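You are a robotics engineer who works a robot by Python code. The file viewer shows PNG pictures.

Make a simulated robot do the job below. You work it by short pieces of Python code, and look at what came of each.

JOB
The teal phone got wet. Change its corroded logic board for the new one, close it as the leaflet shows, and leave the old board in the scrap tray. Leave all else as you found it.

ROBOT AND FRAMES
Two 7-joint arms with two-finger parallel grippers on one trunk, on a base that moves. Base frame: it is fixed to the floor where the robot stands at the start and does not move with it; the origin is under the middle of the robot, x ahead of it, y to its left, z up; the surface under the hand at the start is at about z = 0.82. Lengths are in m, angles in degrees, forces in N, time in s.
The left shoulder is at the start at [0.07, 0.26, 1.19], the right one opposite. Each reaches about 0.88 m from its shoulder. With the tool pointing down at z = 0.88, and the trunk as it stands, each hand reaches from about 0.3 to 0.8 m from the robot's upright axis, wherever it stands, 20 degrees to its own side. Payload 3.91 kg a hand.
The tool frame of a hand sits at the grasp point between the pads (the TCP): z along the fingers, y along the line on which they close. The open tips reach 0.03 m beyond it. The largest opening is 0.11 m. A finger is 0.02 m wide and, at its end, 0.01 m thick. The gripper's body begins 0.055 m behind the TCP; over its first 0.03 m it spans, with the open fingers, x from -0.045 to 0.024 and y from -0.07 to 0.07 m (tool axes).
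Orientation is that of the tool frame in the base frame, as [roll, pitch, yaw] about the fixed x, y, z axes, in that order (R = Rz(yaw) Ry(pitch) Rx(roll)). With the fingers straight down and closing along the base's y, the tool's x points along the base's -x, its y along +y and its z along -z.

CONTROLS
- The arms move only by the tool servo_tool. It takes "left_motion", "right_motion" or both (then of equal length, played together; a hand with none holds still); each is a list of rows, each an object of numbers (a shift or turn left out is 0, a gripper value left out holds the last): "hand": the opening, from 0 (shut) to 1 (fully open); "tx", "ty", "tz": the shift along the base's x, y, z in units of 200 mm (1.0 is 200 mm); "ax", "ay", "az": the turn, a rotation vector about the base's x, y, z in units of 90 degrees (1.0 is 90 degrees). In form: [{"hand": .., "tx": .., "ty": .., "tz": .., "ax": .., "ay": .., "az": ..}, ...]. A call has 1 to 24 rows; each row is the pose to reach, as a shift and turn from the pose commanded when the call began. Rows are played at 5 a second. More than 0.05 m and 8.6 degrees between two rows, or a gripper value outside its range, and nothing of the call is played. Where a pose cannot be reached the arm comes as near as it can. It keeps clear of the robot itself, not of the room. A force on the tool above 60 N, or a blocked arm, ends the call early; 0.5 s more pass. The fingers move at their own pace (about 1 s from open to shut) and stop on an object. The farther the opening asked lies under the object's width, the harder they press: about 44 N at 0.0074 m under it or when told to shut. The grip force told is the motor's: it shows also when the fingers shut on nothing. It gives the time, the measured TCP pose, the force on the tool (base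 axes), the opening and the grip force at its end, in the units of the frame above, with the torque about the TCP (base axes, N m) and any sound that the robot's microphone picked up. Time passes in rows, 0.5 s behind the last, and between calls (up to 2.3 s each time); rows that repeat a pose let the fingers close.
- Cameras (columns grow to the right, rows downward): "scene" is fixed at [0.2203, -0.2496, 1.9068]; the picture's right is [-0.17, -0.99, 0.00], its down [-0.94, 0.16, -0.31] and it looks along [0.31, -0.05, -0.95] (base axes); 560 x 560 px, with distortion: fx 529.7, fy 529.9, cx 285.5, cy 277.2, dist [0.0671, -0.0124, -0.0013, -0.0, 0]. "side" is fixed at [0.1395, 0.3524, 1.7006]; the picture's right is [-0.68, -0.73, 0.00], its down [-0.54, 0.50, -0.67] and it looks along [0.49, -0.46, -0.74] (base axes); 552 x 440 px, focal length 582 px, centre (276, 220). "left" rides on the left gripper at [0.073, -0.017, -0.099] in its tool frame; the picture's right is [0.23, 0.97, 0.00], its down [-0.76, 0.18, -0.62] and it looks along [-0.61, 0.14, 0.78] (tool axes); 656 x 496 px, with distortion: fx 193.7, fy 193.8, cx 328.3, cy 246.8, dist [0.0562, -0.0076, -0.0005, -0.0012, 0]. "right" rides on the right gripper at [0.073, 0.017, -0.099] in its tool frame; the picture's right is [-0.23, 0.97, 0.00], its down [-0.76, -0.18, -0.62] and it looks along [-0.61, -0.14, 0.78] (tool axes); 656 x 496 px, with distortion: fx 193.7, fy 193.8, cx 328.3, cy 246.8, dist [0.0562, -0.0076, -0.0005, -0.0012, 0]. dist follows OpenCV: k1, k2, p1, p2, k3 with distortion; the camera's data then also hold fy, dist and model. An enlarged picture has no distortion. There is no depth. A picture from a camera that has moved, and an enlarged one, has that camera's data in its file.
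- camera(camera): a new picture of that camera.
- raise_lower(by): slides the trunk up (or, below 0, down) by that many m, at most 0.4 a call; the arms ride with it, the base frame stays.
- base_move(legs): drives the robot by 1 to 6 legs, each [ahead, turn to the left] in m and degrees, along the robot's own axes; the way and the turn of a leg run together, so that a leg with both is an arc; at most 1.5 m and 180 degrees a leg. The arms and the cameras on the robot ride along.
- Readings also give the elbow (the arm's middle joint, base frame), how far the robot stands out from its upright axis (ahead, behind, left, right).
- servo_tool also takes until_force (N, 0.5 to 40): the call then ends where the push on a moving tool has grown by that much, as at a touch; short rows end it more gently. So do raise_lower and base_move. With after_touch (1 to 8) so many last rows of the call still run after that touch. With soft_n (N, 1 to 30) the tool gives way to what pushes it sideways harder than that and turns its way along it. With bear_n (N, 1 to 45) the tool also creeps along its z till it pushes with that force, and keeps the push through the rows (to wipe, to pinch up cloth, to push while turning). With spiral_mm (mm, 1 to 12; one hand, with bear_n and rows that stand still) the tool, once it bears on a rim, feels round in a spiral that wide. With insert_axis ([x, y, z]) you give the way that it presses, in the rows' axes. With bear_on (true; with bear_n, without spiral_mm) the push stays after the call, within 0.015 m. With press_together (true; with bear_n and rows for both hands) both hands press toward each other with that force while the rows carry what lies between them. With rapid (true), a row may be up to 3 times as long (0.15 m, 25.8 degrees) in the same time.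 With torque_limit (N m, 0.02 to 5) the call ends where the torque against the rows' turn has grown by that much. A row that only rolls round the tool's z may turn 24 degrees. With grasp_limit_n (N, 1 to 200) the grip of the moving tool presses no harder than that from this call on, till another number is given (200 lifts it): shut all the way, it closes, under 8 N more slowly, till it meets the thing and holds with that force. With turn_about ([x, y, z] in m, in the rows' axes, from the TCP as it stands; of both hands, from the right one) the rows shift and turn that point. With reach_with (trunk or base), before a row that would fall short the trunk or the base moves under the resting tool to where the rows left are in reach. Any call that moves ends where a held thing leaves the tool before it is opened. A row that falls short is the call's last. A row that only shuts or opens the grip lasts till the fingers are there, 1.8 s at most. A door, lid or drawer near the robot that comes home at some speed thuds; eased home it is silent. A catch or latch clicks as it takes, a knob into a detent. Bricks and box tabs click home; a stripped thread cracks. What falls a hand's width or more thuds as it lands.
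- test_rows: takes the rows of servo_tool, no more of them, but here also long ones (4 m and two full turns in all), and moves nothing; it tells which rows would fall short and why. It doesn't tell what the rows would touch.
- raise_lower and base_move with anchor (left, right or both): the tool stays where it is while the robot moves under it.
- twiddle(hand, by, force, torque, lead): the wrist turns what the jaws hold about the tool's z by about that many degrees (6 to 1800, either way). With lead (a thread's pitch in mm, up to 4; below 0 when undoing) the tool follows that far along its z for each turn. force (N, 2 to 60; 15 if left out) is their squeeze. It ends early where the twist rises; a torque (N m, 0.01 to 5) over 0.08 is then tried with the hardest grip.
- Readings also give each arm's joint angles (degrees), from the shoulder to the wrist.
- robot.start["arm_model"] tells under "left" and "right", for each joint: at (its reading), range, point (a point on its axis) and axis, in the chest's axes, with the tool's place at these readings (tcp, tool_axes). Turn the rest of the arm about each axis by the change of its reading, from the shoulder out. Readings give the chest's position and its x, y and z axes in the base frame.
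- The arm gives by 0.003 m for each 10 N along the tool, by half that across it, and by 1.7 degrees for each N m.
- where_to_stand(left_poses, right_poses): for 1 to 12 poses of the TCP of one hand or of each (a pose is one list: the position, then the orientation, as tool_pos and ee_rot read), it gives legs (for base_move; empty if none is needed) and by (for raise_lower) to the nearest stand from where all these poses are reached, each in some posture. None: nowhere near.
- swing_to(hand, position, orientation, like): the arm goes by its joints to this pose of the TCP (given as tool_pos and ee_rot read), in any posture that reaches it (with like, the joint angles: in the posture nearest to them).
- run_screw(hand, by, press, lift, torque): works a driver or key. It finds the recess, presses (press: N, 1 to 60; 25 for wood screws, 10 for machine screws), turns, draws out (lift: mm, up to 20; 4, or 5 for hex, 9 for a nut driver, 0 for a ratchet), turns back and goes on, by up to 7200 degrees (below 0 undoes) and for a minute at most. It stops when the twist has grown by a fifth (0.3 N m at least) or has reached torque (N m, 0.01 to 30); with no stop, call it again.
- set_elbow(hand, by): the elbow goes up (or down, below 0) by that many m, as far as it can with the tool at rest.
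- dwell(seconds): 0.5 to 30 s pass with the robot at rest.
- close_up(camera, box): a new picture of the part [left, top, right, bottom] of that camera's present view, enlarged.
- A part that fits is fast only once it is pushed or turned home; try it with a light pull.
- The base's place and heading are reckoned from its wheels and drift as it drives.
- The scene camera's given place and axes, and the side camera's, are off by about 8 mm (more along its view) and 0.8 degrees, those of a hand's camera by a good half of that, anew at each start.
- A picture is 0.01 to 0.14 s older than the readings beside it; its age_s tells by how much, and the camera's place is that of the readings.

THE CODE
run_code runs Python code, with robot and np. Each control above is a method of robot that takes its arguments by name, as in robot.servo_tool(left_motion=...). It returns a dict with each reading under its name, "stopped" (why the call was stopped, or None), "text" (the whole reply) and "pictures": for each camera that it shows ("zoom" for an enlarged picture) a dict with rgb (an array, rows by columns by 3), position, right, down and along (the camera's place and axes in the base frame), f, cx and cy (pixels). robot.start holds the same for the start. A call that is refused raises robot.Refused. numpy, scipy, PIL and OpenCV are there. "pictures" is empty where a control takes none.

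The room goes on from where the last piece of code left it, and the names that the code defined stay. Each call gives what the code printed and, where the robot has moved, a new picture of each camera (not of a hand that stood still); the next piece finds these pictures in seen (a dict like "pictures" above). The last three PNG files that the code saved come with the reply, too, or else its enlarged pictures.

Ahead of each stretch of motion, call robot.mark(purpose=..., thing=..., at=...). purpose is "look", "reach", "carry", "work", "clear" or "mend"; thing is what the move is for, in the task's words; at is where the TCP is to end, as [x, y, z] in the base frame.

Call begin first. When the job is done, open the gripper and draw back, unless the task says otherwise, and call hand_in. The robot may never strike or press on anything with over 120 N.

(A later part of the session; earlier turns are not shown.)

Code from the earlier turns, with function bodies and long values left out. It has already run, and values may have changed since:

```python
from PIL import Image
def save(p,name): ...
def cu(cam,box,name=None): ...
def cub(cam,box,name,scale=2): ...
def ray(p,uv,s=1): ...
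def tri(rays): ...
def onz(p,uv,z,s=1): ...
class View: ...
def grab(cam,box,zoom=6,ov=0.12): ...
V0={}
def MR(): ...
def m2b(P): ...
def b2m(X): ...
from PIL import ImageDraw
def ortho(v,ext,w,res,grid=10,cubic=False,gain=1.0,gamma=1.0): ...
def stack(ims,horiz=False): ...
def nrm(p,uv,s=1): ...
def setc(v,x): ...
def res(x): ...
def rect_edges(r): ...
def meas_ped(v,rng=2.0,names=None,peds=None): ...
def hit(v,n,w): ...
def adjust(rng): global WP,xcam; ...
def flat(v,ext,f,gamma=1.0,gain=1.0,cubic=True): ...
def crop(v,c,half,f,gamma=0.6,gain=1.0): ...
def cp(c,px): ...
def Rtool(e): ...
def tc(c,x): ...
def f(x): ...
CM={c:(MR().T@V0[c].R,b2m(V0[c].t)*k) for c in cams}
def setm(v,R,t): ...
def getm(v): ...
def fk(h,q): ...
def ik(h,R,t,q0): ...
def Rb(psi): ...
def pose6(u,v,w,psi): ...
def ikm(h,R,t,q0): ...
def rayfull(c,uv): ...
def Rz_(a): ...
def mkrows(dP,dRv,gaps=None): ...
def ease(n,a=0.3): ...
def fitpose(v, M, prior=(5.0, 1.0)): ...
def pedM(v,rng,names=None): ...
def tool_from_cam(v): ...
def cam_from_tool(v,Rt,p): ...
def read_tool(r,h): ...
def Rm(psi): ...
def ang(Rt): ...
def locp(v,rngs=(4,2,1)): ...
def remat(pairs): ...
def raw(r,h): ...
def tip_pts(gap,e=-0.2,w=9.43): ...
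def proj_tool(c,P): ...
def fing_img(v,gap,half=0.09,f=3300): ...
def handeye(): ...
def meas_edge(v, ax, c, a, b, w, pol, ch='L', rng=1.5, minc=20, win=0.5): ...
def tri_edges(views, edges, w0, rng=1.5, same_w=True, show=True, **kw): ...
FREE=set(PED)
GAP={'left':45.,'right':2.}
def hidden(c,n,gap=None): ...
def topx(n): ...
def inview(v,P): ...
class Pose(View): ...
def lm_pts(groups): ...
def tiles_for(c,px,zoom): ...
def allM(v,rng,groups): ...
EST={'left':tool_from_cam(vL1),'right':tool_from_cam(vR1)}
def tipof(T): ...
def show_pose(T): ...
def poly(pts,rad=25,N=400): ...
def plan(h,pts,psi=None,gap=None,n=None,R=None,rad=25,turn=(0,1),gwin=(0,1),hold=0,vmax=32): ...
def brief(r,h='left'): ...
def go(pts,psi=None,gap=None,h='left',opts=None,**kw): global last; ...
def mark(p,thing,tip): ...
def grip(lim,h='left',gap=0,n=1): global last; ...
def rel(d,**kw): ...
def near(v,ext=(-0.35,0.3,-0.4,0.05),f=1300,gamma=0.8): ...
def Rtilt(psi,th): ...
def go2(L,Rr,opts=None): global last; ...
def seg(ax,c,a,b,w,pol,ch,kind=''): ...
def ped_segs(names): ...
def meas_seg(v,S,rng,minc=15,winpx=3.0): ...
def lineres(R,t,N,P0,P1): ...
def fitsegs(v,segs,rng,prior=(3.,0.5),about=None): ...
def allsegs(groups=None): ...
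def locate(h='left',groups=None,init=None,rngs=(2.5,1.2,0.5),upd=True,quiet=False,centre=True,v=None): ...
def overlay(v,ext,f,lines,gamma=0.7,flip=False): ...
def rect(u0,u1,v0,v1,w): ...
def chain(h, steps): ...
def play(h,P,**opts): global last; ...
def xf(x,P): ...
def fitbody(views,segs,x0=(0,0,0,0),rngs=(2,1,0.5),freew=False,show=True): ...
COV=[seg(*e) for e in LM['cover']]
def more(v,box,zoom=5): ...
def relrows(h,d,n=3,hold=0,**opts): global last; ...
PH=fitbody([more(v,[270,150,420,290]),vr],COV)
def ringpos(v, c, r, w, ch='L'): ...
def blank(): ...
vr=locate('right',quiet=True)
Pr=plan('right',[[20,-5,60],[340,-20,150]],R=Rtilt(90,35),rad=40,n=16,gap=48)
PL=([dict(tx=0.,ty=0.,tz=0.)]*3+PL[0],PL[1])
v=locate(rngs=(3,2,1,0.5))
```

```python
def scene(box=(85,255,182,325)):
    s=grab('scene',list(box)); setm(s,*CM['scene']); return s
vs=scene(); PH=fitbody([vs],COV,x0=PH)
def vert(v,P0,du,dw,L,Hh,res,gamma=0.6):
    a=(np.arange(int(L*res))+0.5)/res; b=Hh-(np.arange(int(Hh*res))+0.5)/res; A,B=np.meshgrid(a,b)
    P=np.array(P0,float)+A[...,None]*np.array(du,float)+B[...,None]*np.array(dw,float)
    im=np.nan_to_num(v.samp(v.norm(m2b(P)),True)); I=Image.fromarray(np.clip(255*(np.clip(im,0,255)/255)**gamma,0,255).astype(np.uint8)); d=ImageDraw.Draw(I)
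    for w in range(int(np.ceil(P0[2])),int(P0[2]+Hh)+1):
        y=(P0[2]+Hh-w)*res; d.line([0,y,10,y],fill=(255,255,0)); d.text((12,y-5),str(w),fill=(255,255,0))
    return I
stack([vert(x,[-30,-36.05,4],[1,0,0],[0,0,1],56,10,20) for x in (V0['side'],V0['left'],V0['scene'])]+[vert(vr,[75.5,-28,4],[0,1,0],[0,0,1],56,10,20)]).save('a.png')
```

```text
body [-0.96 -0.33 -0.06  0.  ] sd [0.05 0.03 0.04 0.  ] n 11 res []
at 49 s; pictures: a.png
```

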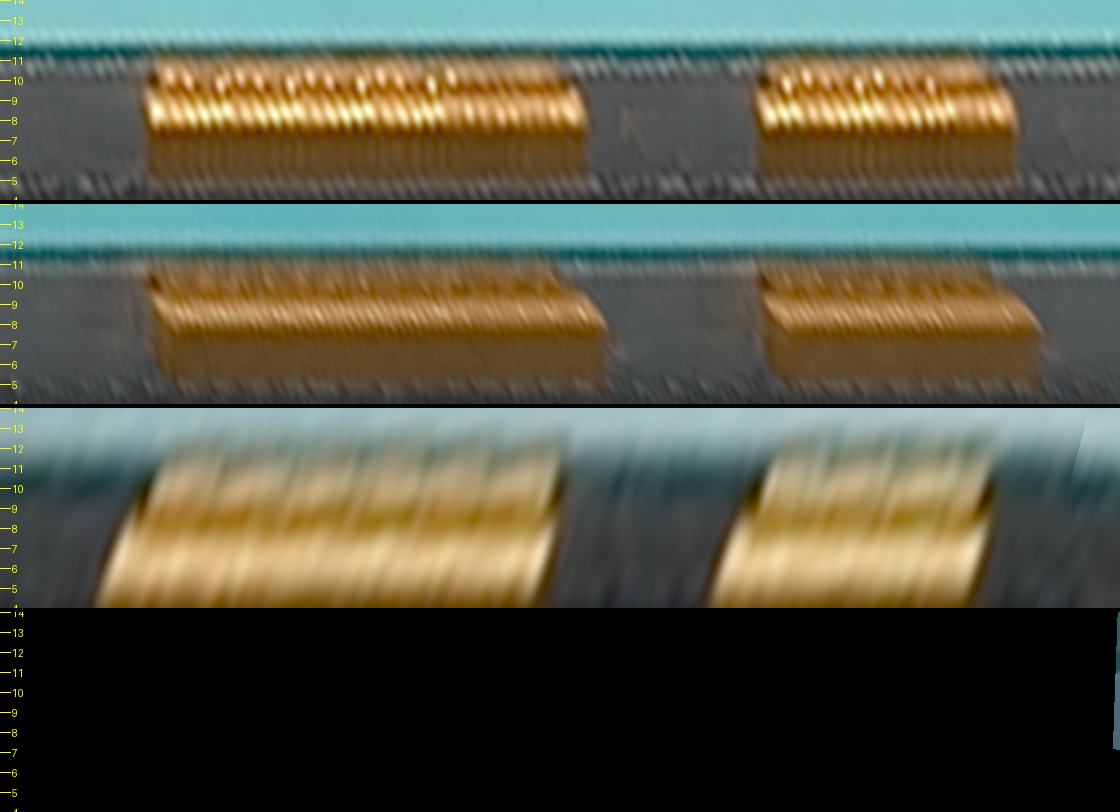

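```python
go([[205.5,95.9,0.05]],psi=-90,n=3,hold=1)
v=locate(); STORE={'lens':dict(T=v.T)}
mark('clear','lens cover',[205.5,96,30])
go([tipof(EST['left'])],gap=38,n=1,hold=1)
mark('reach','back cover',[-0.5,-0.2,11.5])
go([[205.5,96,45],[-0.5,-0.2,45],[-0.5,-0.2,15]],psi=-90,gap=78,gwin=(0.1,0.8))
v=locate(rngs=(3,2,1,0.5)); more(v,[230,130,440,290],4); PH=fitbody([v],COV,x0=PH)
vs=scene((195,225,262,290))
stack([flat(v,(-0.45,0.45,-0.6,0.2),900,gamma=0.7),ortho(vs,(185,225,70,122),1.6,12,grid=5)],True).save('a.png')
```

```text
t 49.6 F(u,v,w) [-0.8 -0.6  3. ] T [-0.05  0.02 -0.02] gap 30.0 grip 27.1 rd [202.1  94.5   1.3] stop: None []
left seen: tip [205.15  95.16   0.28] tilt(u,v) [-0.01  0.  ] psi -90.16 | off est [-0.35 -0.74  0.23] | n 14 med 0.014 bad 0 sd 0.09 | rd [202.1  94.5   1.3]
t 50.6 F(u,v,w) [-0.  -0.2 -0.7] T [ 0.03  0.03 -0.01] gap 38.2 grip 0.1 rd [202.5  94.6   1.1] stop: None []
t 54.4 F(u,v,w) [-0.5 -0.2 -0.6] T [-0.01 -0.02 -0.01] gap 78.0 grip 0.1 rd [-3.8 -0.8 13.6] stop: None []
left seen: tip [-1.25 -1.07 13.87] tilt(u,v) [-0.23  0.04] psi -89.94 | off est [-0.75 -0.87 -1.13] | n 35 med 0.022 bad 0 sd 0.09 | rd [-3.8 -0.8 13.6]
body [-0.24 -0.18  0.01 -0.  ] sd [0.04 0.03 0.04 0.  ] n 13 res [(0, 0, -0.16), (0, 10, 0.22)]
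at 54 s; pictures: scene, left, side, a.png
```

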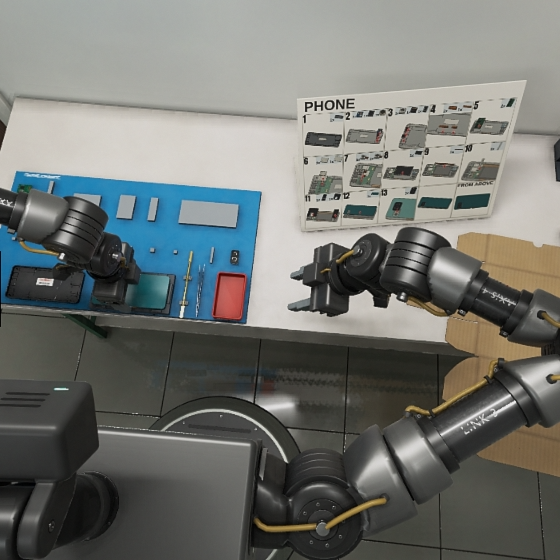

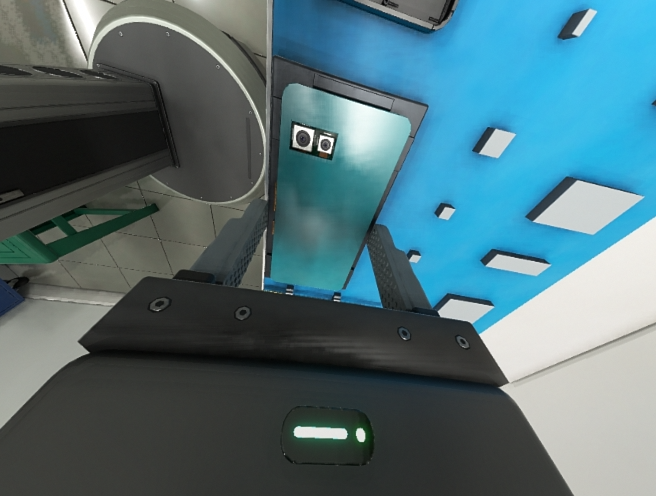

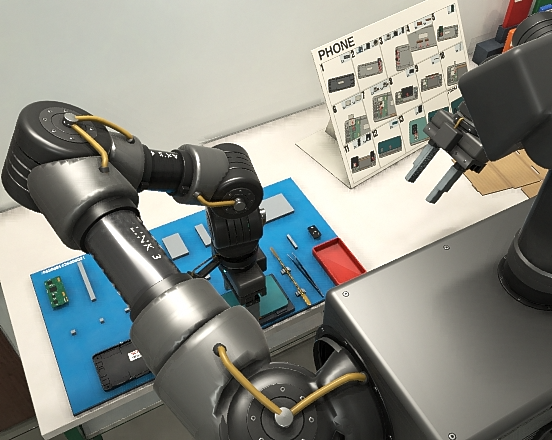

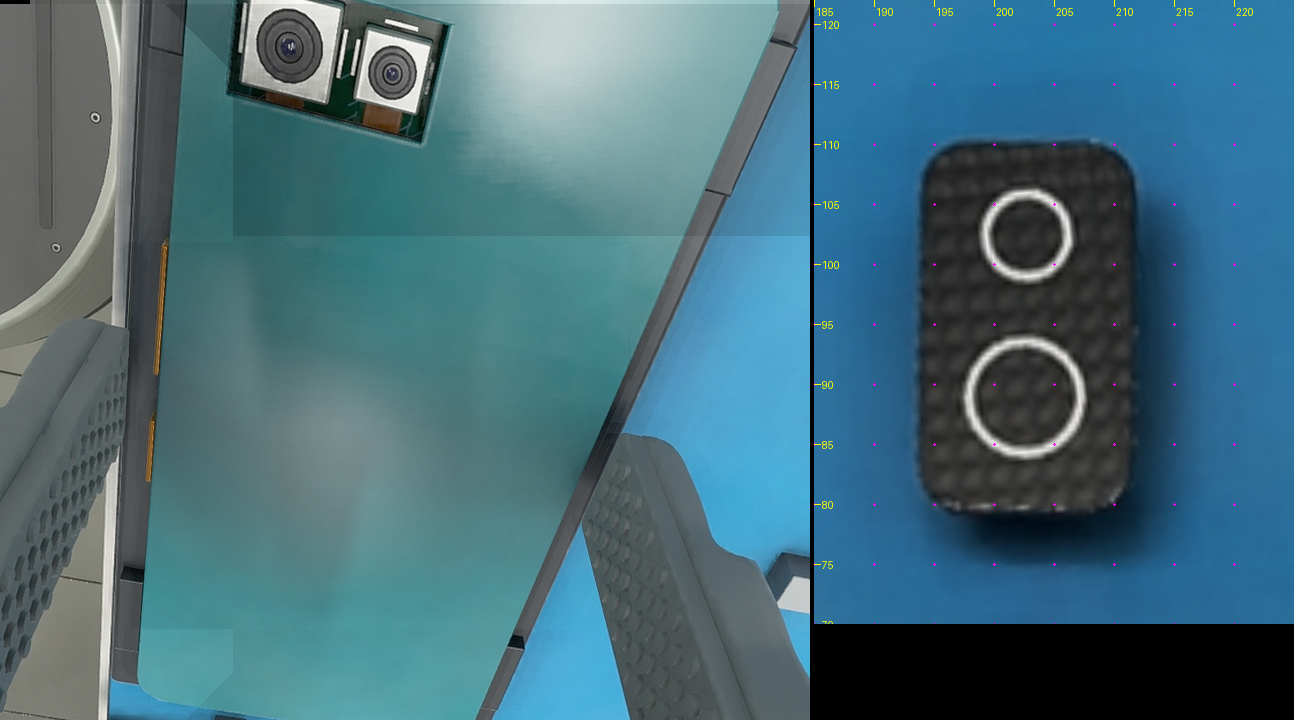

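```python
def tipsw(T,gap):
    R,p=T; return np.round([[ (p+R@np.array([sx*10,sy*gap/2,30.33]))[2] for sx in (1,-1)] for sy in (-1,1)],2).tolist()
go([[-0.3,-0.2,11.45]],psi=-90,gap=76,n=3,hold=1)
v=locate(); print(tipsw(v.T,72)); blank()
```

```text
t 55.5 F(u,v,w) [0.8 0.6 0.2] T [-0.01  0.02  0.01] gap 76.3 grip 0.1 rd [-2.5  0.5 12.6] stop: None []
left seen: tip [ 0.45  0.71 12.54] tilt(u,v) [-0.28  0.03] psi -89.96 | off est [0.75 0.91 1.09] | n 36 med 0.019 bad 0 sd 0.08 | rd [-2.5  0.5 12.6]
[[12.39, 12.38], [12.04, 12.03]]
at 56 s; pictures: scene, side, a.png
```

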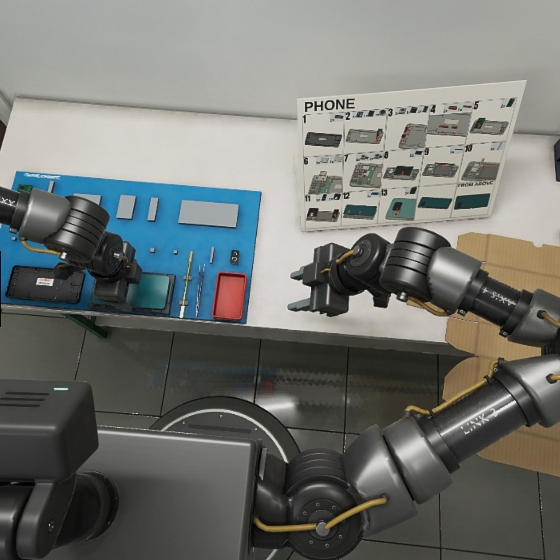

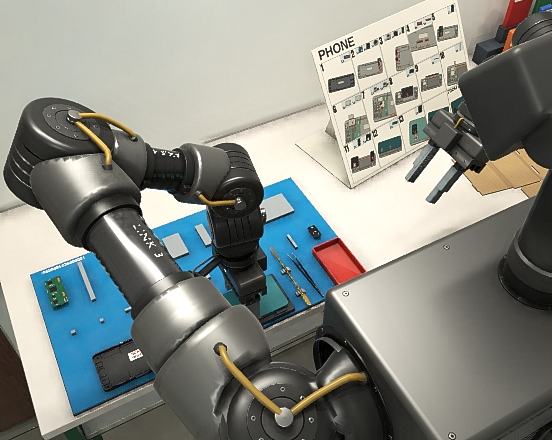

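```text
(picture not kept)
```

```python
go([[-0.3,-0.2,11.45]],psi=-90,n=2,hold=2)
v=locate(); print(tipsw(v.T,72)); blank()
```

```text
t 56.4 F(u,v,w) [-0.   0.9 -0.1] T [-0.02 -0.01  0.01] gap 76.3 grip 0.0 rd [-4.   0.1 10.7] stop: None []
left seen: tip [-0.3  -0.42 11.52] tilt(u,v) [0.23 0.1 ] psi -89.95 | off est [ 0.   -0.22  0.07] | n 36 med 0.020 bad 0 sd 0.08 | rd [-4.   0.1 10.7]
[[11.06, 11.03], [11.35, 11.31]]
at 56 s; pictures: scene, side, a.png
```

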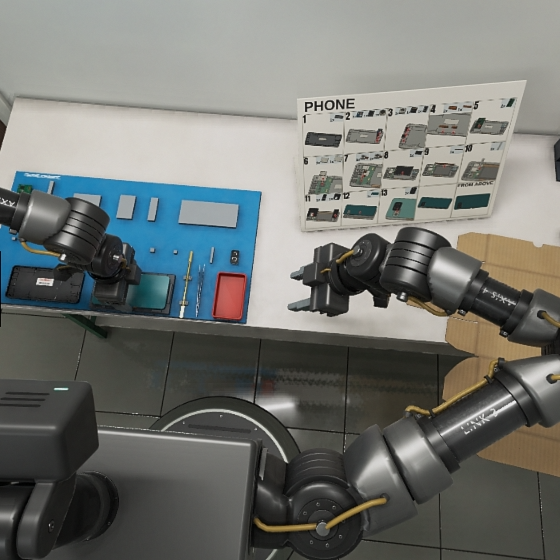

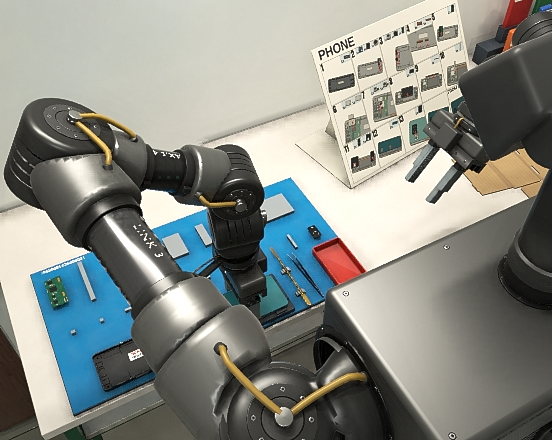

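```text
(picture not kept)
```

```python
grip(11)
v=locate(); print(tipsw(v.T,72))
mark('work','back cover',[-0.3,2,11.45])
r=relrows('left',[0,3.2,-0.1],n=3,hold=2)
v=locate(init=(v.T[0],v.T[1]+[0,1.5,0])); print(tipsw(v.T,72)); more(v,[230,130,440,290],4); x=fitbody([v],COV,x0=PH,rngs=(3,1.5,0.5))
flat(v,(-0.45,0.45,-0.6,0.2),900,gamma=0.7).save('a.png')
```

```text
t 57.2 F(u,v,w) [0.  2.3 0.7] T [0.01 0.02 0.  ] gap 71.6 grip 6.7 rd [-3.8  0.2 10.6] stop: None []
left seen: tip [-0.04 -0.44 11.43] tilt(u,v) [0.35 0.12] psi -89.94 | off est [ 0.26 -0.01 -0.09] | n 37 med 0.017 bad 0 sd 0.07 | rd [-3.8  0.2 10.6]
[[10.9, 10.85], [11.34, 11.3]]
t 58.4 F(u,v,w) [0.2 1.1 0.2] T [-0.06 -0.03 -0.01] gap 62.2 grip 0.2 rd [-3.   1.6 11.5] stop: stopped in row 4 (left hand): the held thing left the tool; the commanded pose is now the measured one ['stopped in row 4 (left hand): the held thing left the tool; the commanded pose is now the measured one']
left seen: tip [-0.49  1.59 12.2 ] tilt(u,v) [0.11 0.1 ] psi -90.01 | off est [-0.46  0.52  0.78] | n 37 med 0.033 bad 0 sd 0.08 | rd [-3.   1.6 11.5]
[[11.82, 11.79], [11.96, 11.92]]
body [-0.09  0.14 -0.34 -0.  ] sd [0.03 0.14 0.1  0.  ] n 7 res [(0, 7, -0.26), (0, 10, 0.5)]
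at 61 s; pictures: scene, left, side, a.png
```

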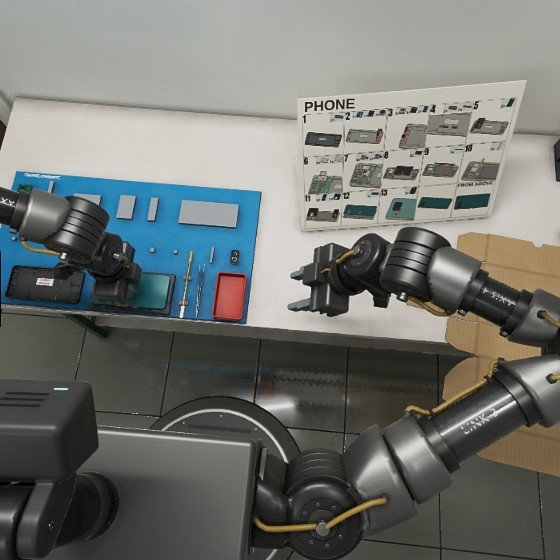

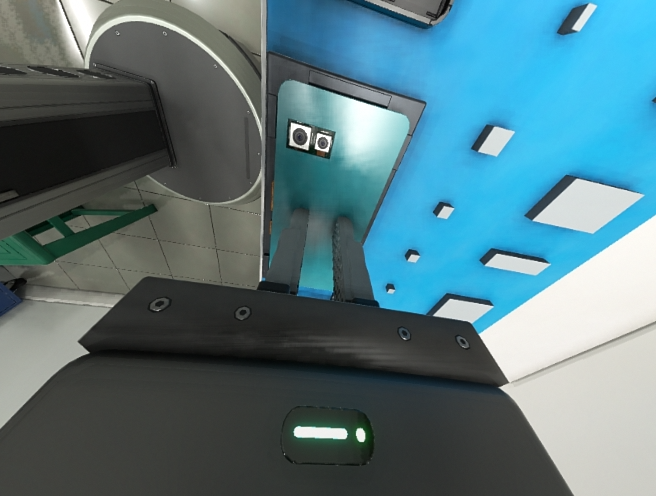

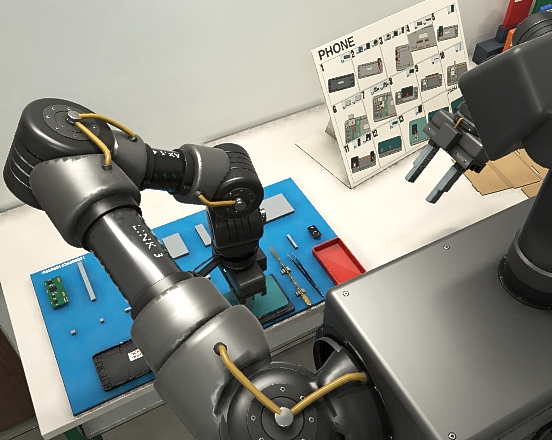

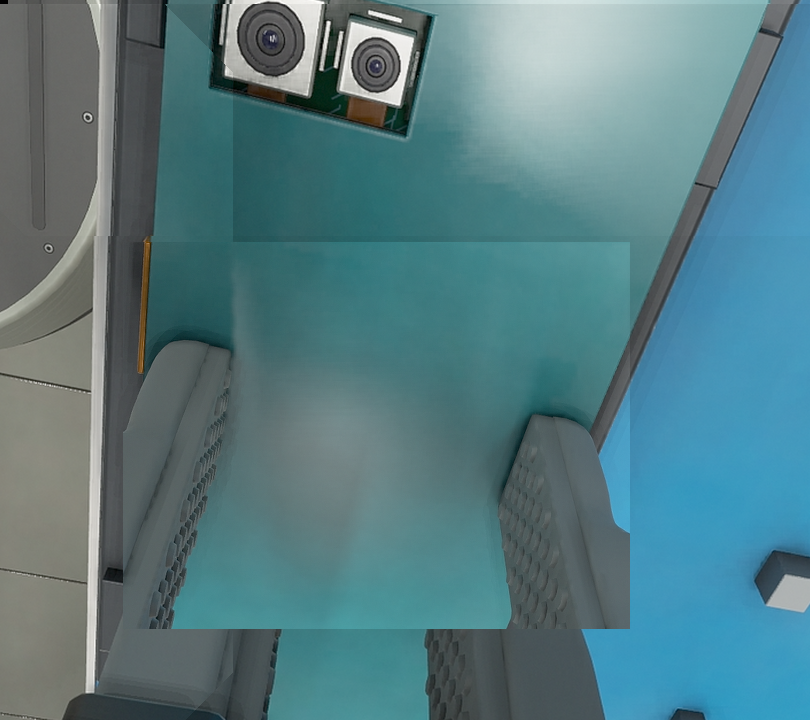

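```python
r=robot.camera(camera='left'); print(r.get('left_finger_gap'))
GAP['left']=1.0
Rq=Rtilt(-90,-25); xt=Rq[:,0]; zt=Rq[:,2]
edge=np.array([75.8,0,11.87]); tipc=edge+4.5*zt-10*xt-0.33*zt
print(tipc,xt,zt)
mark('reach','back cover, its end edge',tipc)
play('left',chain('left',[dict(pts=[[0,1,28],tipc-4*xt-16*zt,tipc-4*xt],R=Rq,gap=10,rad=10,n=11,turn=(0.15,0.8),hold=2)]))
v=locate(rngs=(3,2,1,0.5)); more(v,[230,130,440,290],4); PH=fitbody([v],COV,x0=PH)
near(v,f=1100).save('a.png')
```

```text
None
[86.6254 -0.     12.3169] [-0.9063  0.     -0.4226] [ 0.4226  0.     -0.9063]
t 65.0 F(u,v,w) [0.3 0.2 0.1] T [-0.02  0.   -0.01] gap 9.9 grip 0.0 rd [86.7  0.3 13.9] stop: None []
left seen: tip [89.9   0.3  14.65] tilt(u,v) [ -0.02 -25.12] psi -89.90 | off est [-0.35  0.3   0.64] | n 24 med 0.021 bad 0 sd 0.13 | rd [86.7  0.3 13.9]
body [-0.24  0.39  0.02 -0.  ] sd [3.   0.17 0.2  0.  ] n 2 res []
at 65 s; pictures: scene, left, side, a.png
```

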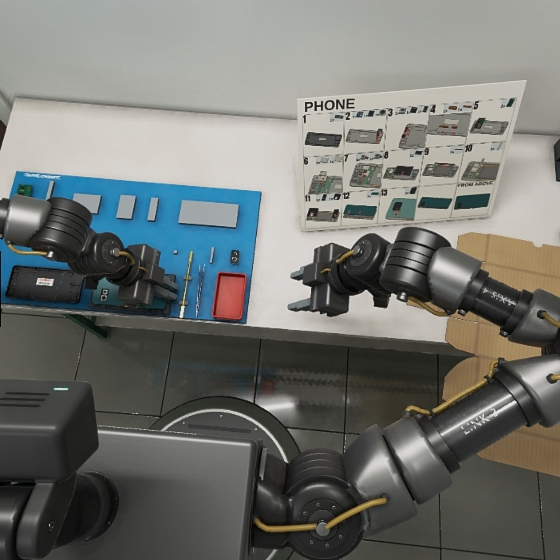

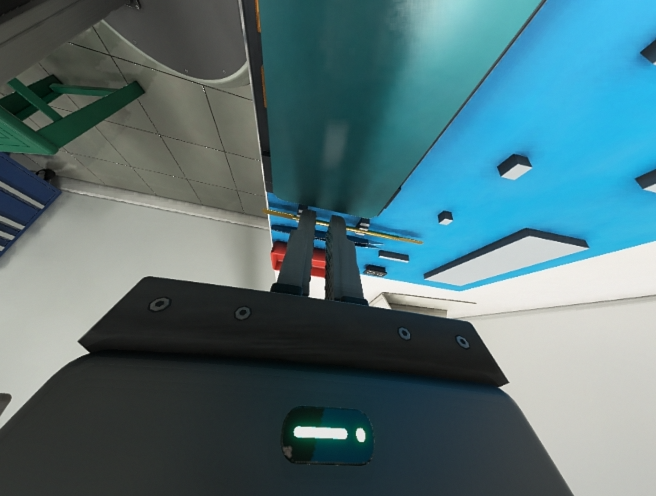

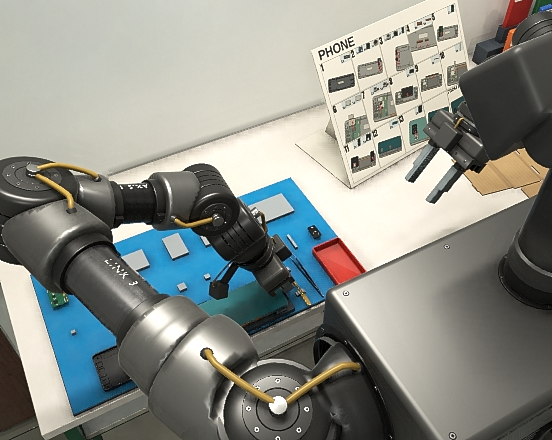

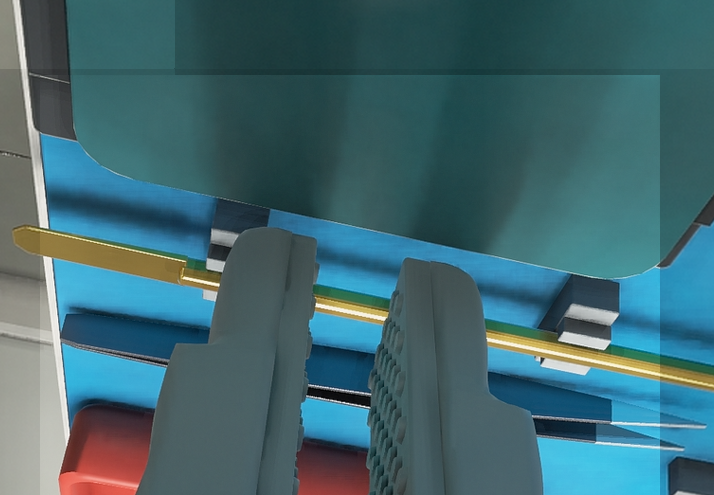

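```python
mark('work','back cover',tipc)
go([tipc+7*xt],R=Rq,n=8,hold=1,opts=dict(until_force=12))
v=locate(init=(Rq,tipc+0.5*xt-30*zt),rngs=(3,2,1,0.5))
near(v,f=1100).save('a.png')
```

```text
t 67.0 F(u,v,w) [9.1 3.3 6.6] T [ 0.05 -0.25  0.04] gap 9.9 grip 0.7 rd [82.7  0.8 11.9] stop: None []
left seen: tip [85.96  0.1  11.96] tilt(u,v) [  0.27 -25.67] psi -90.15 | off est [-0.21  0.1  -0.14] | n 23 med 0.034 bad 0 sd 0.16 | rd [82.7  0.8 11.9]
at 67 s; pictures: scene, left, side, a.png
```

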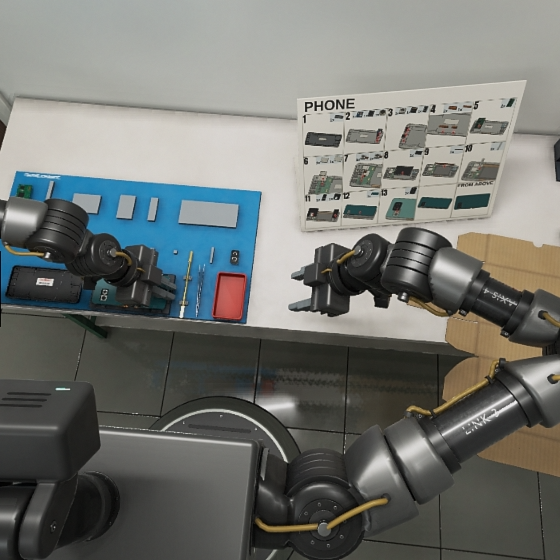

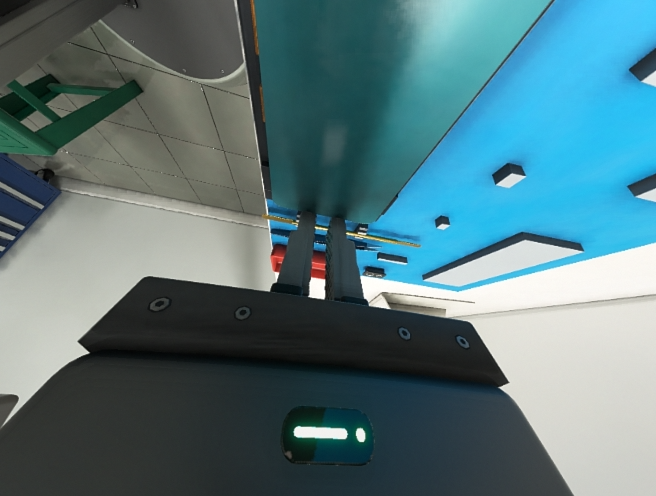

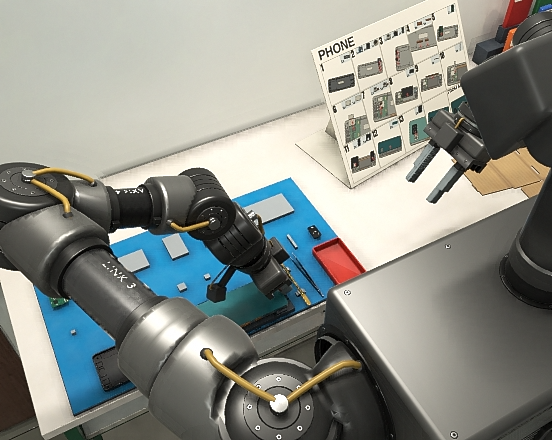

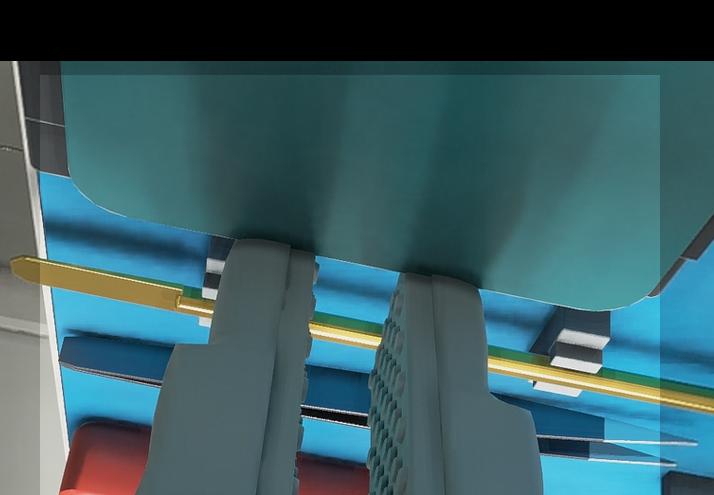

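```python
r=relrows('left',[-7.5,0.8,-1.8],n=5,hold=1)
v=locate(init=v.T,rngs=(3,2,1,0.5))
near(v,f=1100).save('a.png')
```

```text
t 68.3 F(u,v,w) [23.3 -1.   8.1] T [ 0.   -0.69  0.08] gap 9.9 grip 0.0 rd [83.4  0.7 10.9] stop: None []
left seen: tip [85.74  0.06 12.06] tilt(u,v) [  0.15 -26.69] psi -90.24 | off est [-0.23 -0.04  0.1 ] | n 24 med 0.033 bad 0 sd 0.14 | rd [83.4  0.7 10.9]
at 68 s; pictures: scene, side, a.png
```

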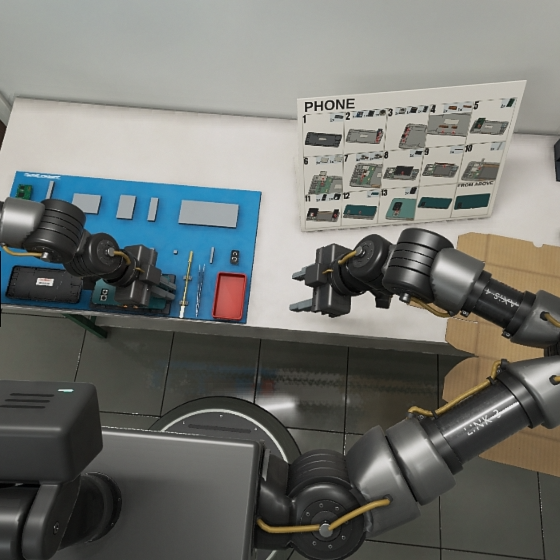

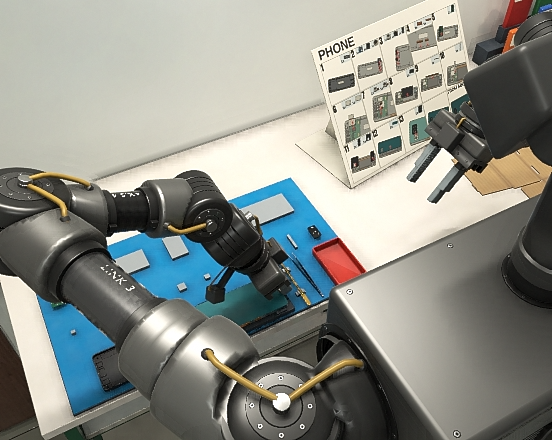

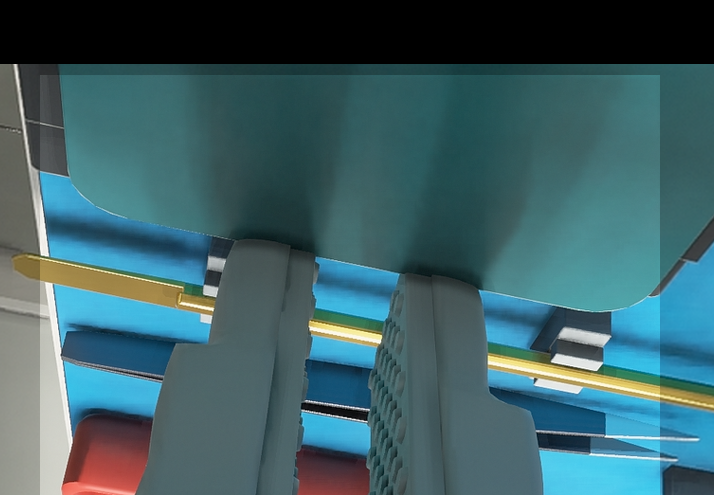

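```python
r=relrows('left',[0,4.5,0],n=3,hold=3)
v=locate(init=v.T,rngs=(3.5,2,1,0.5)); more(v,[230,130,440,290],4); fitbody([v],COV,x0=PH)
blank()
```

```text
t 69.6 F(u,v,w) [23.7 -8.1  7.9] T [-0.18 -0.67  0.12] gap 9.9 grip 0.1 rd [81.4  0.4 11. ] stop: None []
left seen: tip [85.76  0.52 12.08] tilt(u,v) [ -0.29 -26.76] psi -90.09 | off est [0.03 0.46 0.02] | n 23 med 0.027 bad 0 sd 0.16 | rd [81.4  0.4 11. ]
body [-0.61  0.46  0.14 -0.  ] sd [3.03 0.23 0.31 0.  ] n 4 res []
at 70 s; pictures: scene, side, a.png
```

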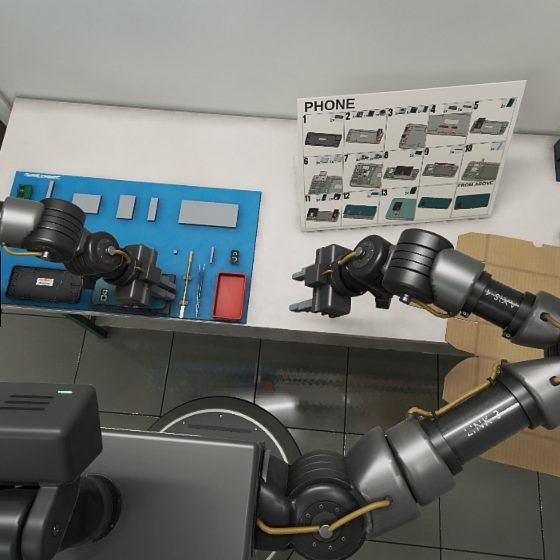

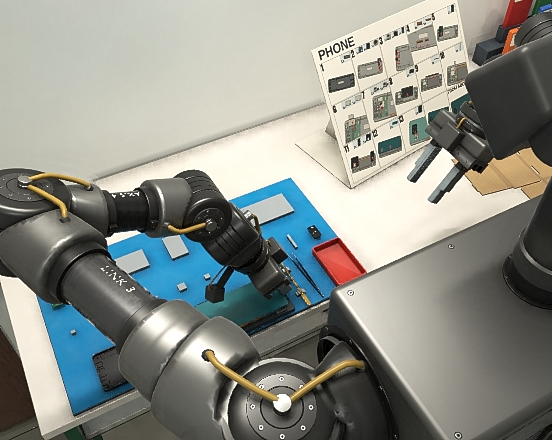

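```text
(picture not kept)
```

```python
Rq=Rtilt(-90,-25)
cmd=tipc+7*xt+np.array([-7.5,0.8+4.5,-1.8]); EST['left']=(Rq,cmd-30*zt); GAP['left']=10
PL=chain('left',[dict(pts=[tipc-4*xt],n=3),dict(pts=[tipc-4*xt-16*zt,[-0.3,0.3,30],[-0.3,0.3,14]],psi=-90,gap=77,rad=10,n=11,turn=(0.1,0.8),gwin=(0.15,0.8),hold=2)])
PR=chain('right',[dict(pts=[[180,0,70],[92,0,22],[87.5,0,5.2]],R=Rtilt(90,27),rad=30,n=15,hold=3)])
PR=([dict(tx=0.,ty=0.,tz=0.)]*3+PR[0],PR[1])
mark('reach','back cover and frame',[-0.3,0.3,11.5])
go2(PL,PR)
vr=locate('right',rngs=(3.5,2,1,0.5)); v=locate(rngs=(3,2,1,0.5)); blank()
```

```text
t 73.9 F(u,v,w) [-0.2 -0.4 -0.6] T [ 0.02  0.01 -0.01] gap 77.2 grip 0.0 rd [-3.4  1.1 13.1] stop: None []
t 73.9 F(u,v,w) [ 0.1 -0.4  0.2] T [ 0.03 -0.03 -0.02] gap 48.3 grip 0.2 rd [84.5 -0.4  4.6] stop: None []
right seen: tip [88.31  0.14  5.14] tilt(u,v) [ 0.2  27.04] psi 89.96 | off est [ 0.81  0.14 -0.06] | n 38 med 0.055 bad 0 sd 0.12 | rd [84.5 -0.4  4.6]
left seen: tip [-0.21  0.06 13.96] tilt(u,v) [ 0.04 -0.12] psi -90.07 | off est [ 0.09 -0.24 -0.04] | n 35 med 0.021 bad 0 sd 0.09 | rd [-3.4  1.1 13.1]
at 74 s; pictures: scene, right, left, side, a.png
```

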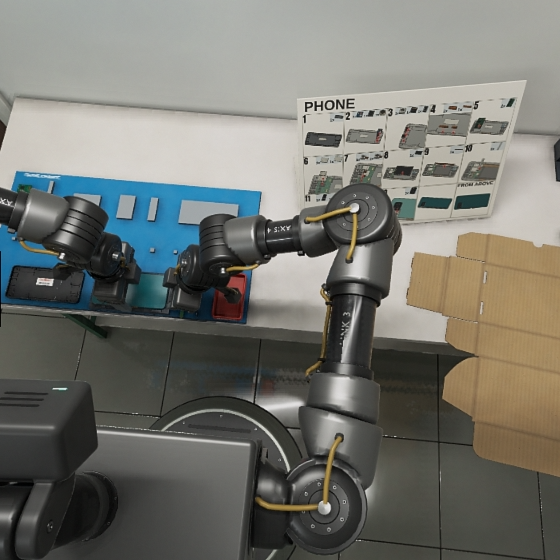

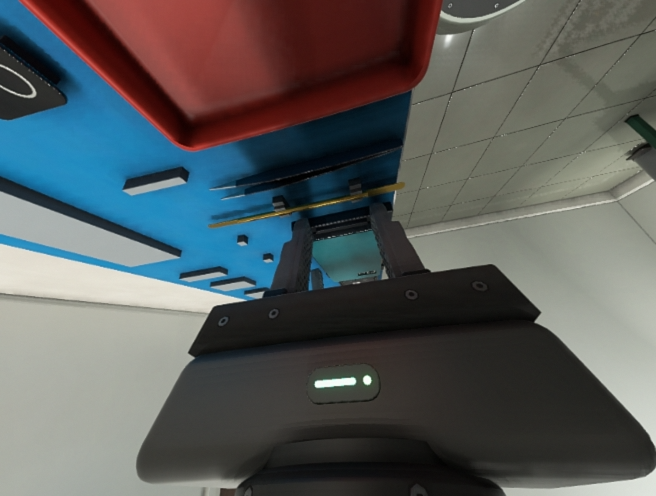

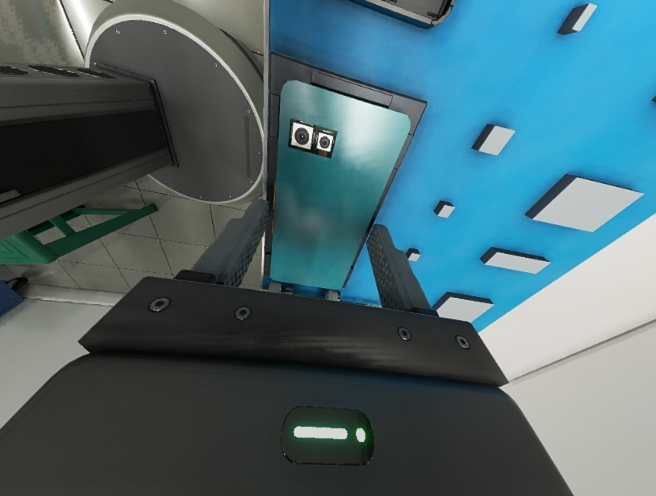

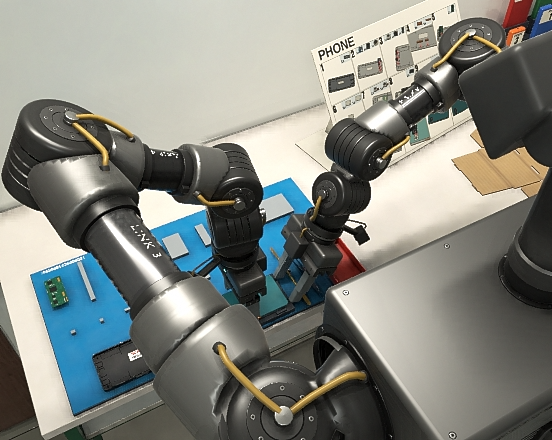

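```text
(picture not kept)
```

```python
mark('work','frame of the phone, to hold it in the jig',[84.4,0,4.8])
play('right',chain('right',[dict(pts=[[84.3,0.1,5.1]],n=2),dict(pts=[[72.5,0.1,4.8]],n=4,hold=2)])); CMDR=EST['right']
vr=locate('right',init=(Rtilt(90,25.6),np.array([84.4,0.1,4.6])-30*Rtilt(90,25.6)[:,2]),upd=False)
v=locate(init=(v.T[0],v.T[1]+[2,0,0]),rngs=(3,2,1,0.5)); more(v,[230,130,440,290],4); PH=fitbody([v,vr],COV,x0=PH,freew=True)
go([[-0.3,PH[1]-0.04,11.42]],psi=-90,gap=76,n=3,hold=3)
v=locate(); print(tipsw(v.T,72)); blank()
```

```text
t 75.6 F(u,v,w) [18.3 -0.5  0.1] T [-0.03 -0.4   0.03] gap 48.3 grip 0.0 rd [77.9  0.6  3. ] stop: None []
right seen: tip [84.35  1.18  3.34] tilt(u,v) [ 0.12 25.95] psi 90.07 | off est [-0.05  1.08 -1.26] | n 38 med 0.052 bad 0 sd 0.12 | rd [77.9  0.6  3. ]
left seen: tip [ 4.35 -0.38 13.76] tilt(u,v) [ 0.04 -0.01] psi -89.90 | off est [ 2.56 -0.44 -0.19] | n 35 med 0.023 bad 0 sd 0.08 | rd [-1.7 -0.2 13.4]
body [-0.43  0.31  0.06  0.07] sd [0.08 0.04 0.05 0.06] n 13 res [(0, 10, 0.17), (1, 11, -0.18)]
t 77.7 F(u,v,w) [-0.2  0.  -1.1] T [ 0.02 -0.    0.01] gap 77.2 grip 0.0 rd [-8.3  0.2 11.6] stop: None []
left seen: tip [-1.88  0.   11.49] tilt(u,v) [ 0.04 -0.  ] psi -89.86 | off est [-1.58 -0.27  0.07] | n 35 med 0.019 bad 0 sd 0.09 | rd [-8.3  0.2 11.6]
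[[11.14, 11.14], [11.18, 11.18]]
at 78 s; pictures: scene, right, left, side, a.png
```

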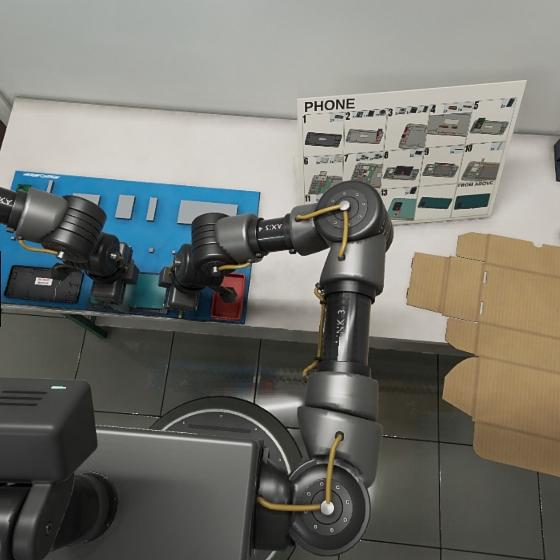

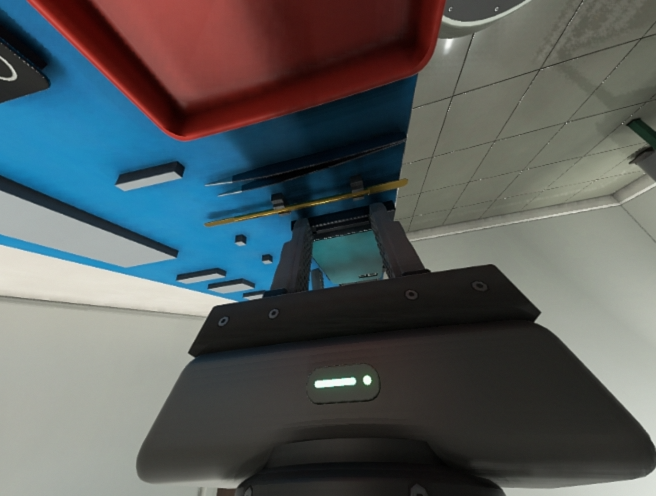

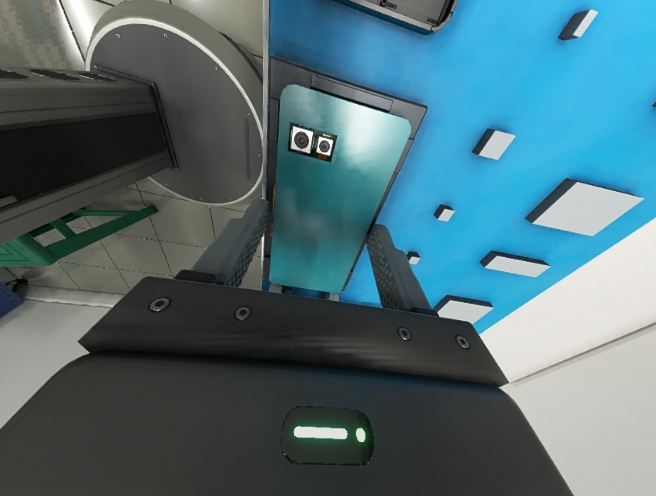

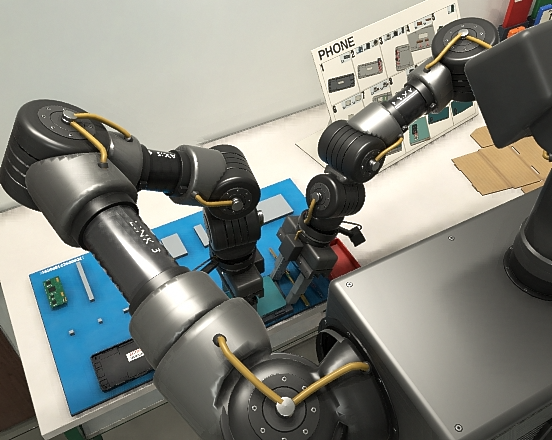

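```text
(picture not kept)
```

```python
r=relrows('right',[0.5,-2.8,0],n=2,hold=3)
vr=locate('right',init=vr.T,upd=False,rngs=(3.5,2,1,0.5)); v=locate(); more(v,[230,130,440,290],4); PH=fitbody([v,vr],COV,x0=PH,freew=True)
blank()
```

```text
t 78.7 F(u,v,w) [15.9  0.7  0.6] T [ 0.03 -0.33 -0.05] gap 48.1 grip 0.1 rd [77.9 -1.2  2.3] stop: None []
right seen: tip [84.38 -0.71  3.14] tilt(u,v) [ 0.25 26.04] psi 90.08 | off est [ 0.03 -1.89 -0.2 ] | n 38 med 0.046 bad 0 sd 0.12 | rd [77.9 -1.2  2.3]
left seen: tip [-1.96  0.12 11.46] tilt(u,v) [ 0.03 -0.02] psi -89.84 | off est [-0.08  0.12 -0.03] | n 35 med 0.025 bad 0 sd 0.09 | rd [-8.4  0.3 11.5]
body [-0.33  0.32 -0.03  0.01] sd [0.04 0.03 0.03 0.05] n 17 res [(0, 10, 0.22)]
at 79 s; pictures: scene, side, a.png
```

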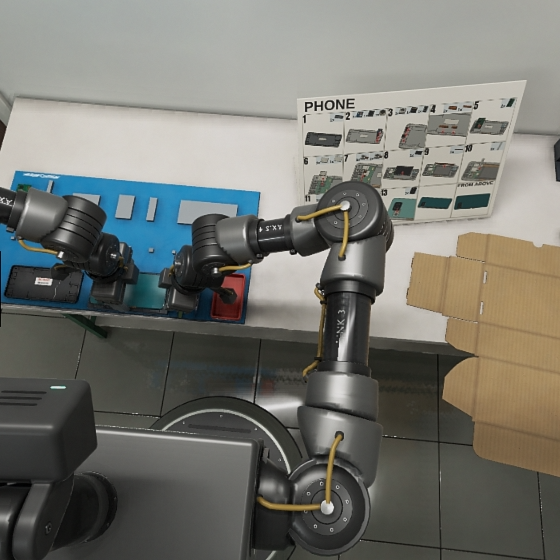

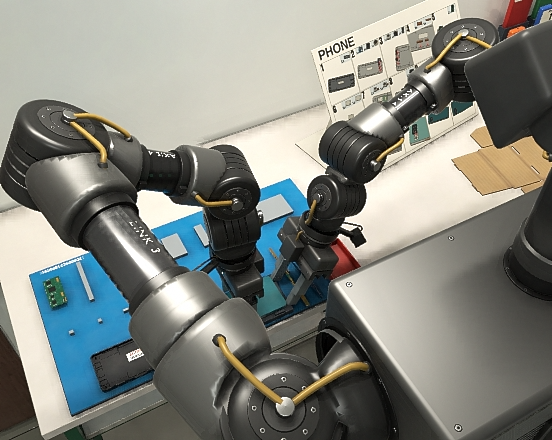

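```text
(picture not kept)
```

```python
mark('work','back cover',[-1.5,0.3,11.1])
go([[-1.5,0.28,11.08]],n=2,hold=2)
v=locate(); print(tipsw(v.T,72))
r=grip(200,gap=64)
v=locate(); print(tipsw(v.T,72)); more(v,[230,130,440,290],4); x=fitbody([v],COV,x0=PH)
flat(v,(-0.45,0.45,-0.6,0.2),800,gamma=0.7).save('a.png')
```

```text
t 79.6 F(u,v,w) [-0.3 -0.3  0.1] T [-0.02 -0.01  0.01] gap 77.2 grip 0.1 rd [-7.8  1.   9.8] stop: None []
left seen: tip [-1.36  0.24 10.54] tilt(u,v) [ 0.03 -0.01] psi -89.85 | off est [ 0.14 -0.04 -0.54] | n 35 med 0.022 bad 0 sd 0.08 | rd [-7.8  1.   9.8]
[[10.19, 10.19], [10.22, 10.23]]
t 80.5 F(u,v,w) [-0.8 -1.   0. ] T [ 0.02  0.05 -0.04] gap 71.1 grip 43.6 rd [-8.4  1.1 10. ] stop: None []
left seen: tip [-1.93  0.24 10.68] tilt(u,v) [-0.04  0.14] psi -89.99 | off est [-0.56 -0.01  0.15] | n 37 med 0.022 bad 0 sd 0.07 | rd [-8.4  1.1 10. ]
[[10.4, 10.35], [10.36, 10.31]]
body [-0.35  0.29 -0.03  0.01] sd [0.05 0.03 0.04 0.  ] n 13 res [(0, 2, 0.16), (0, 10, 0.21)]
at 81 s; pictures: scene, left, side, a.png
```

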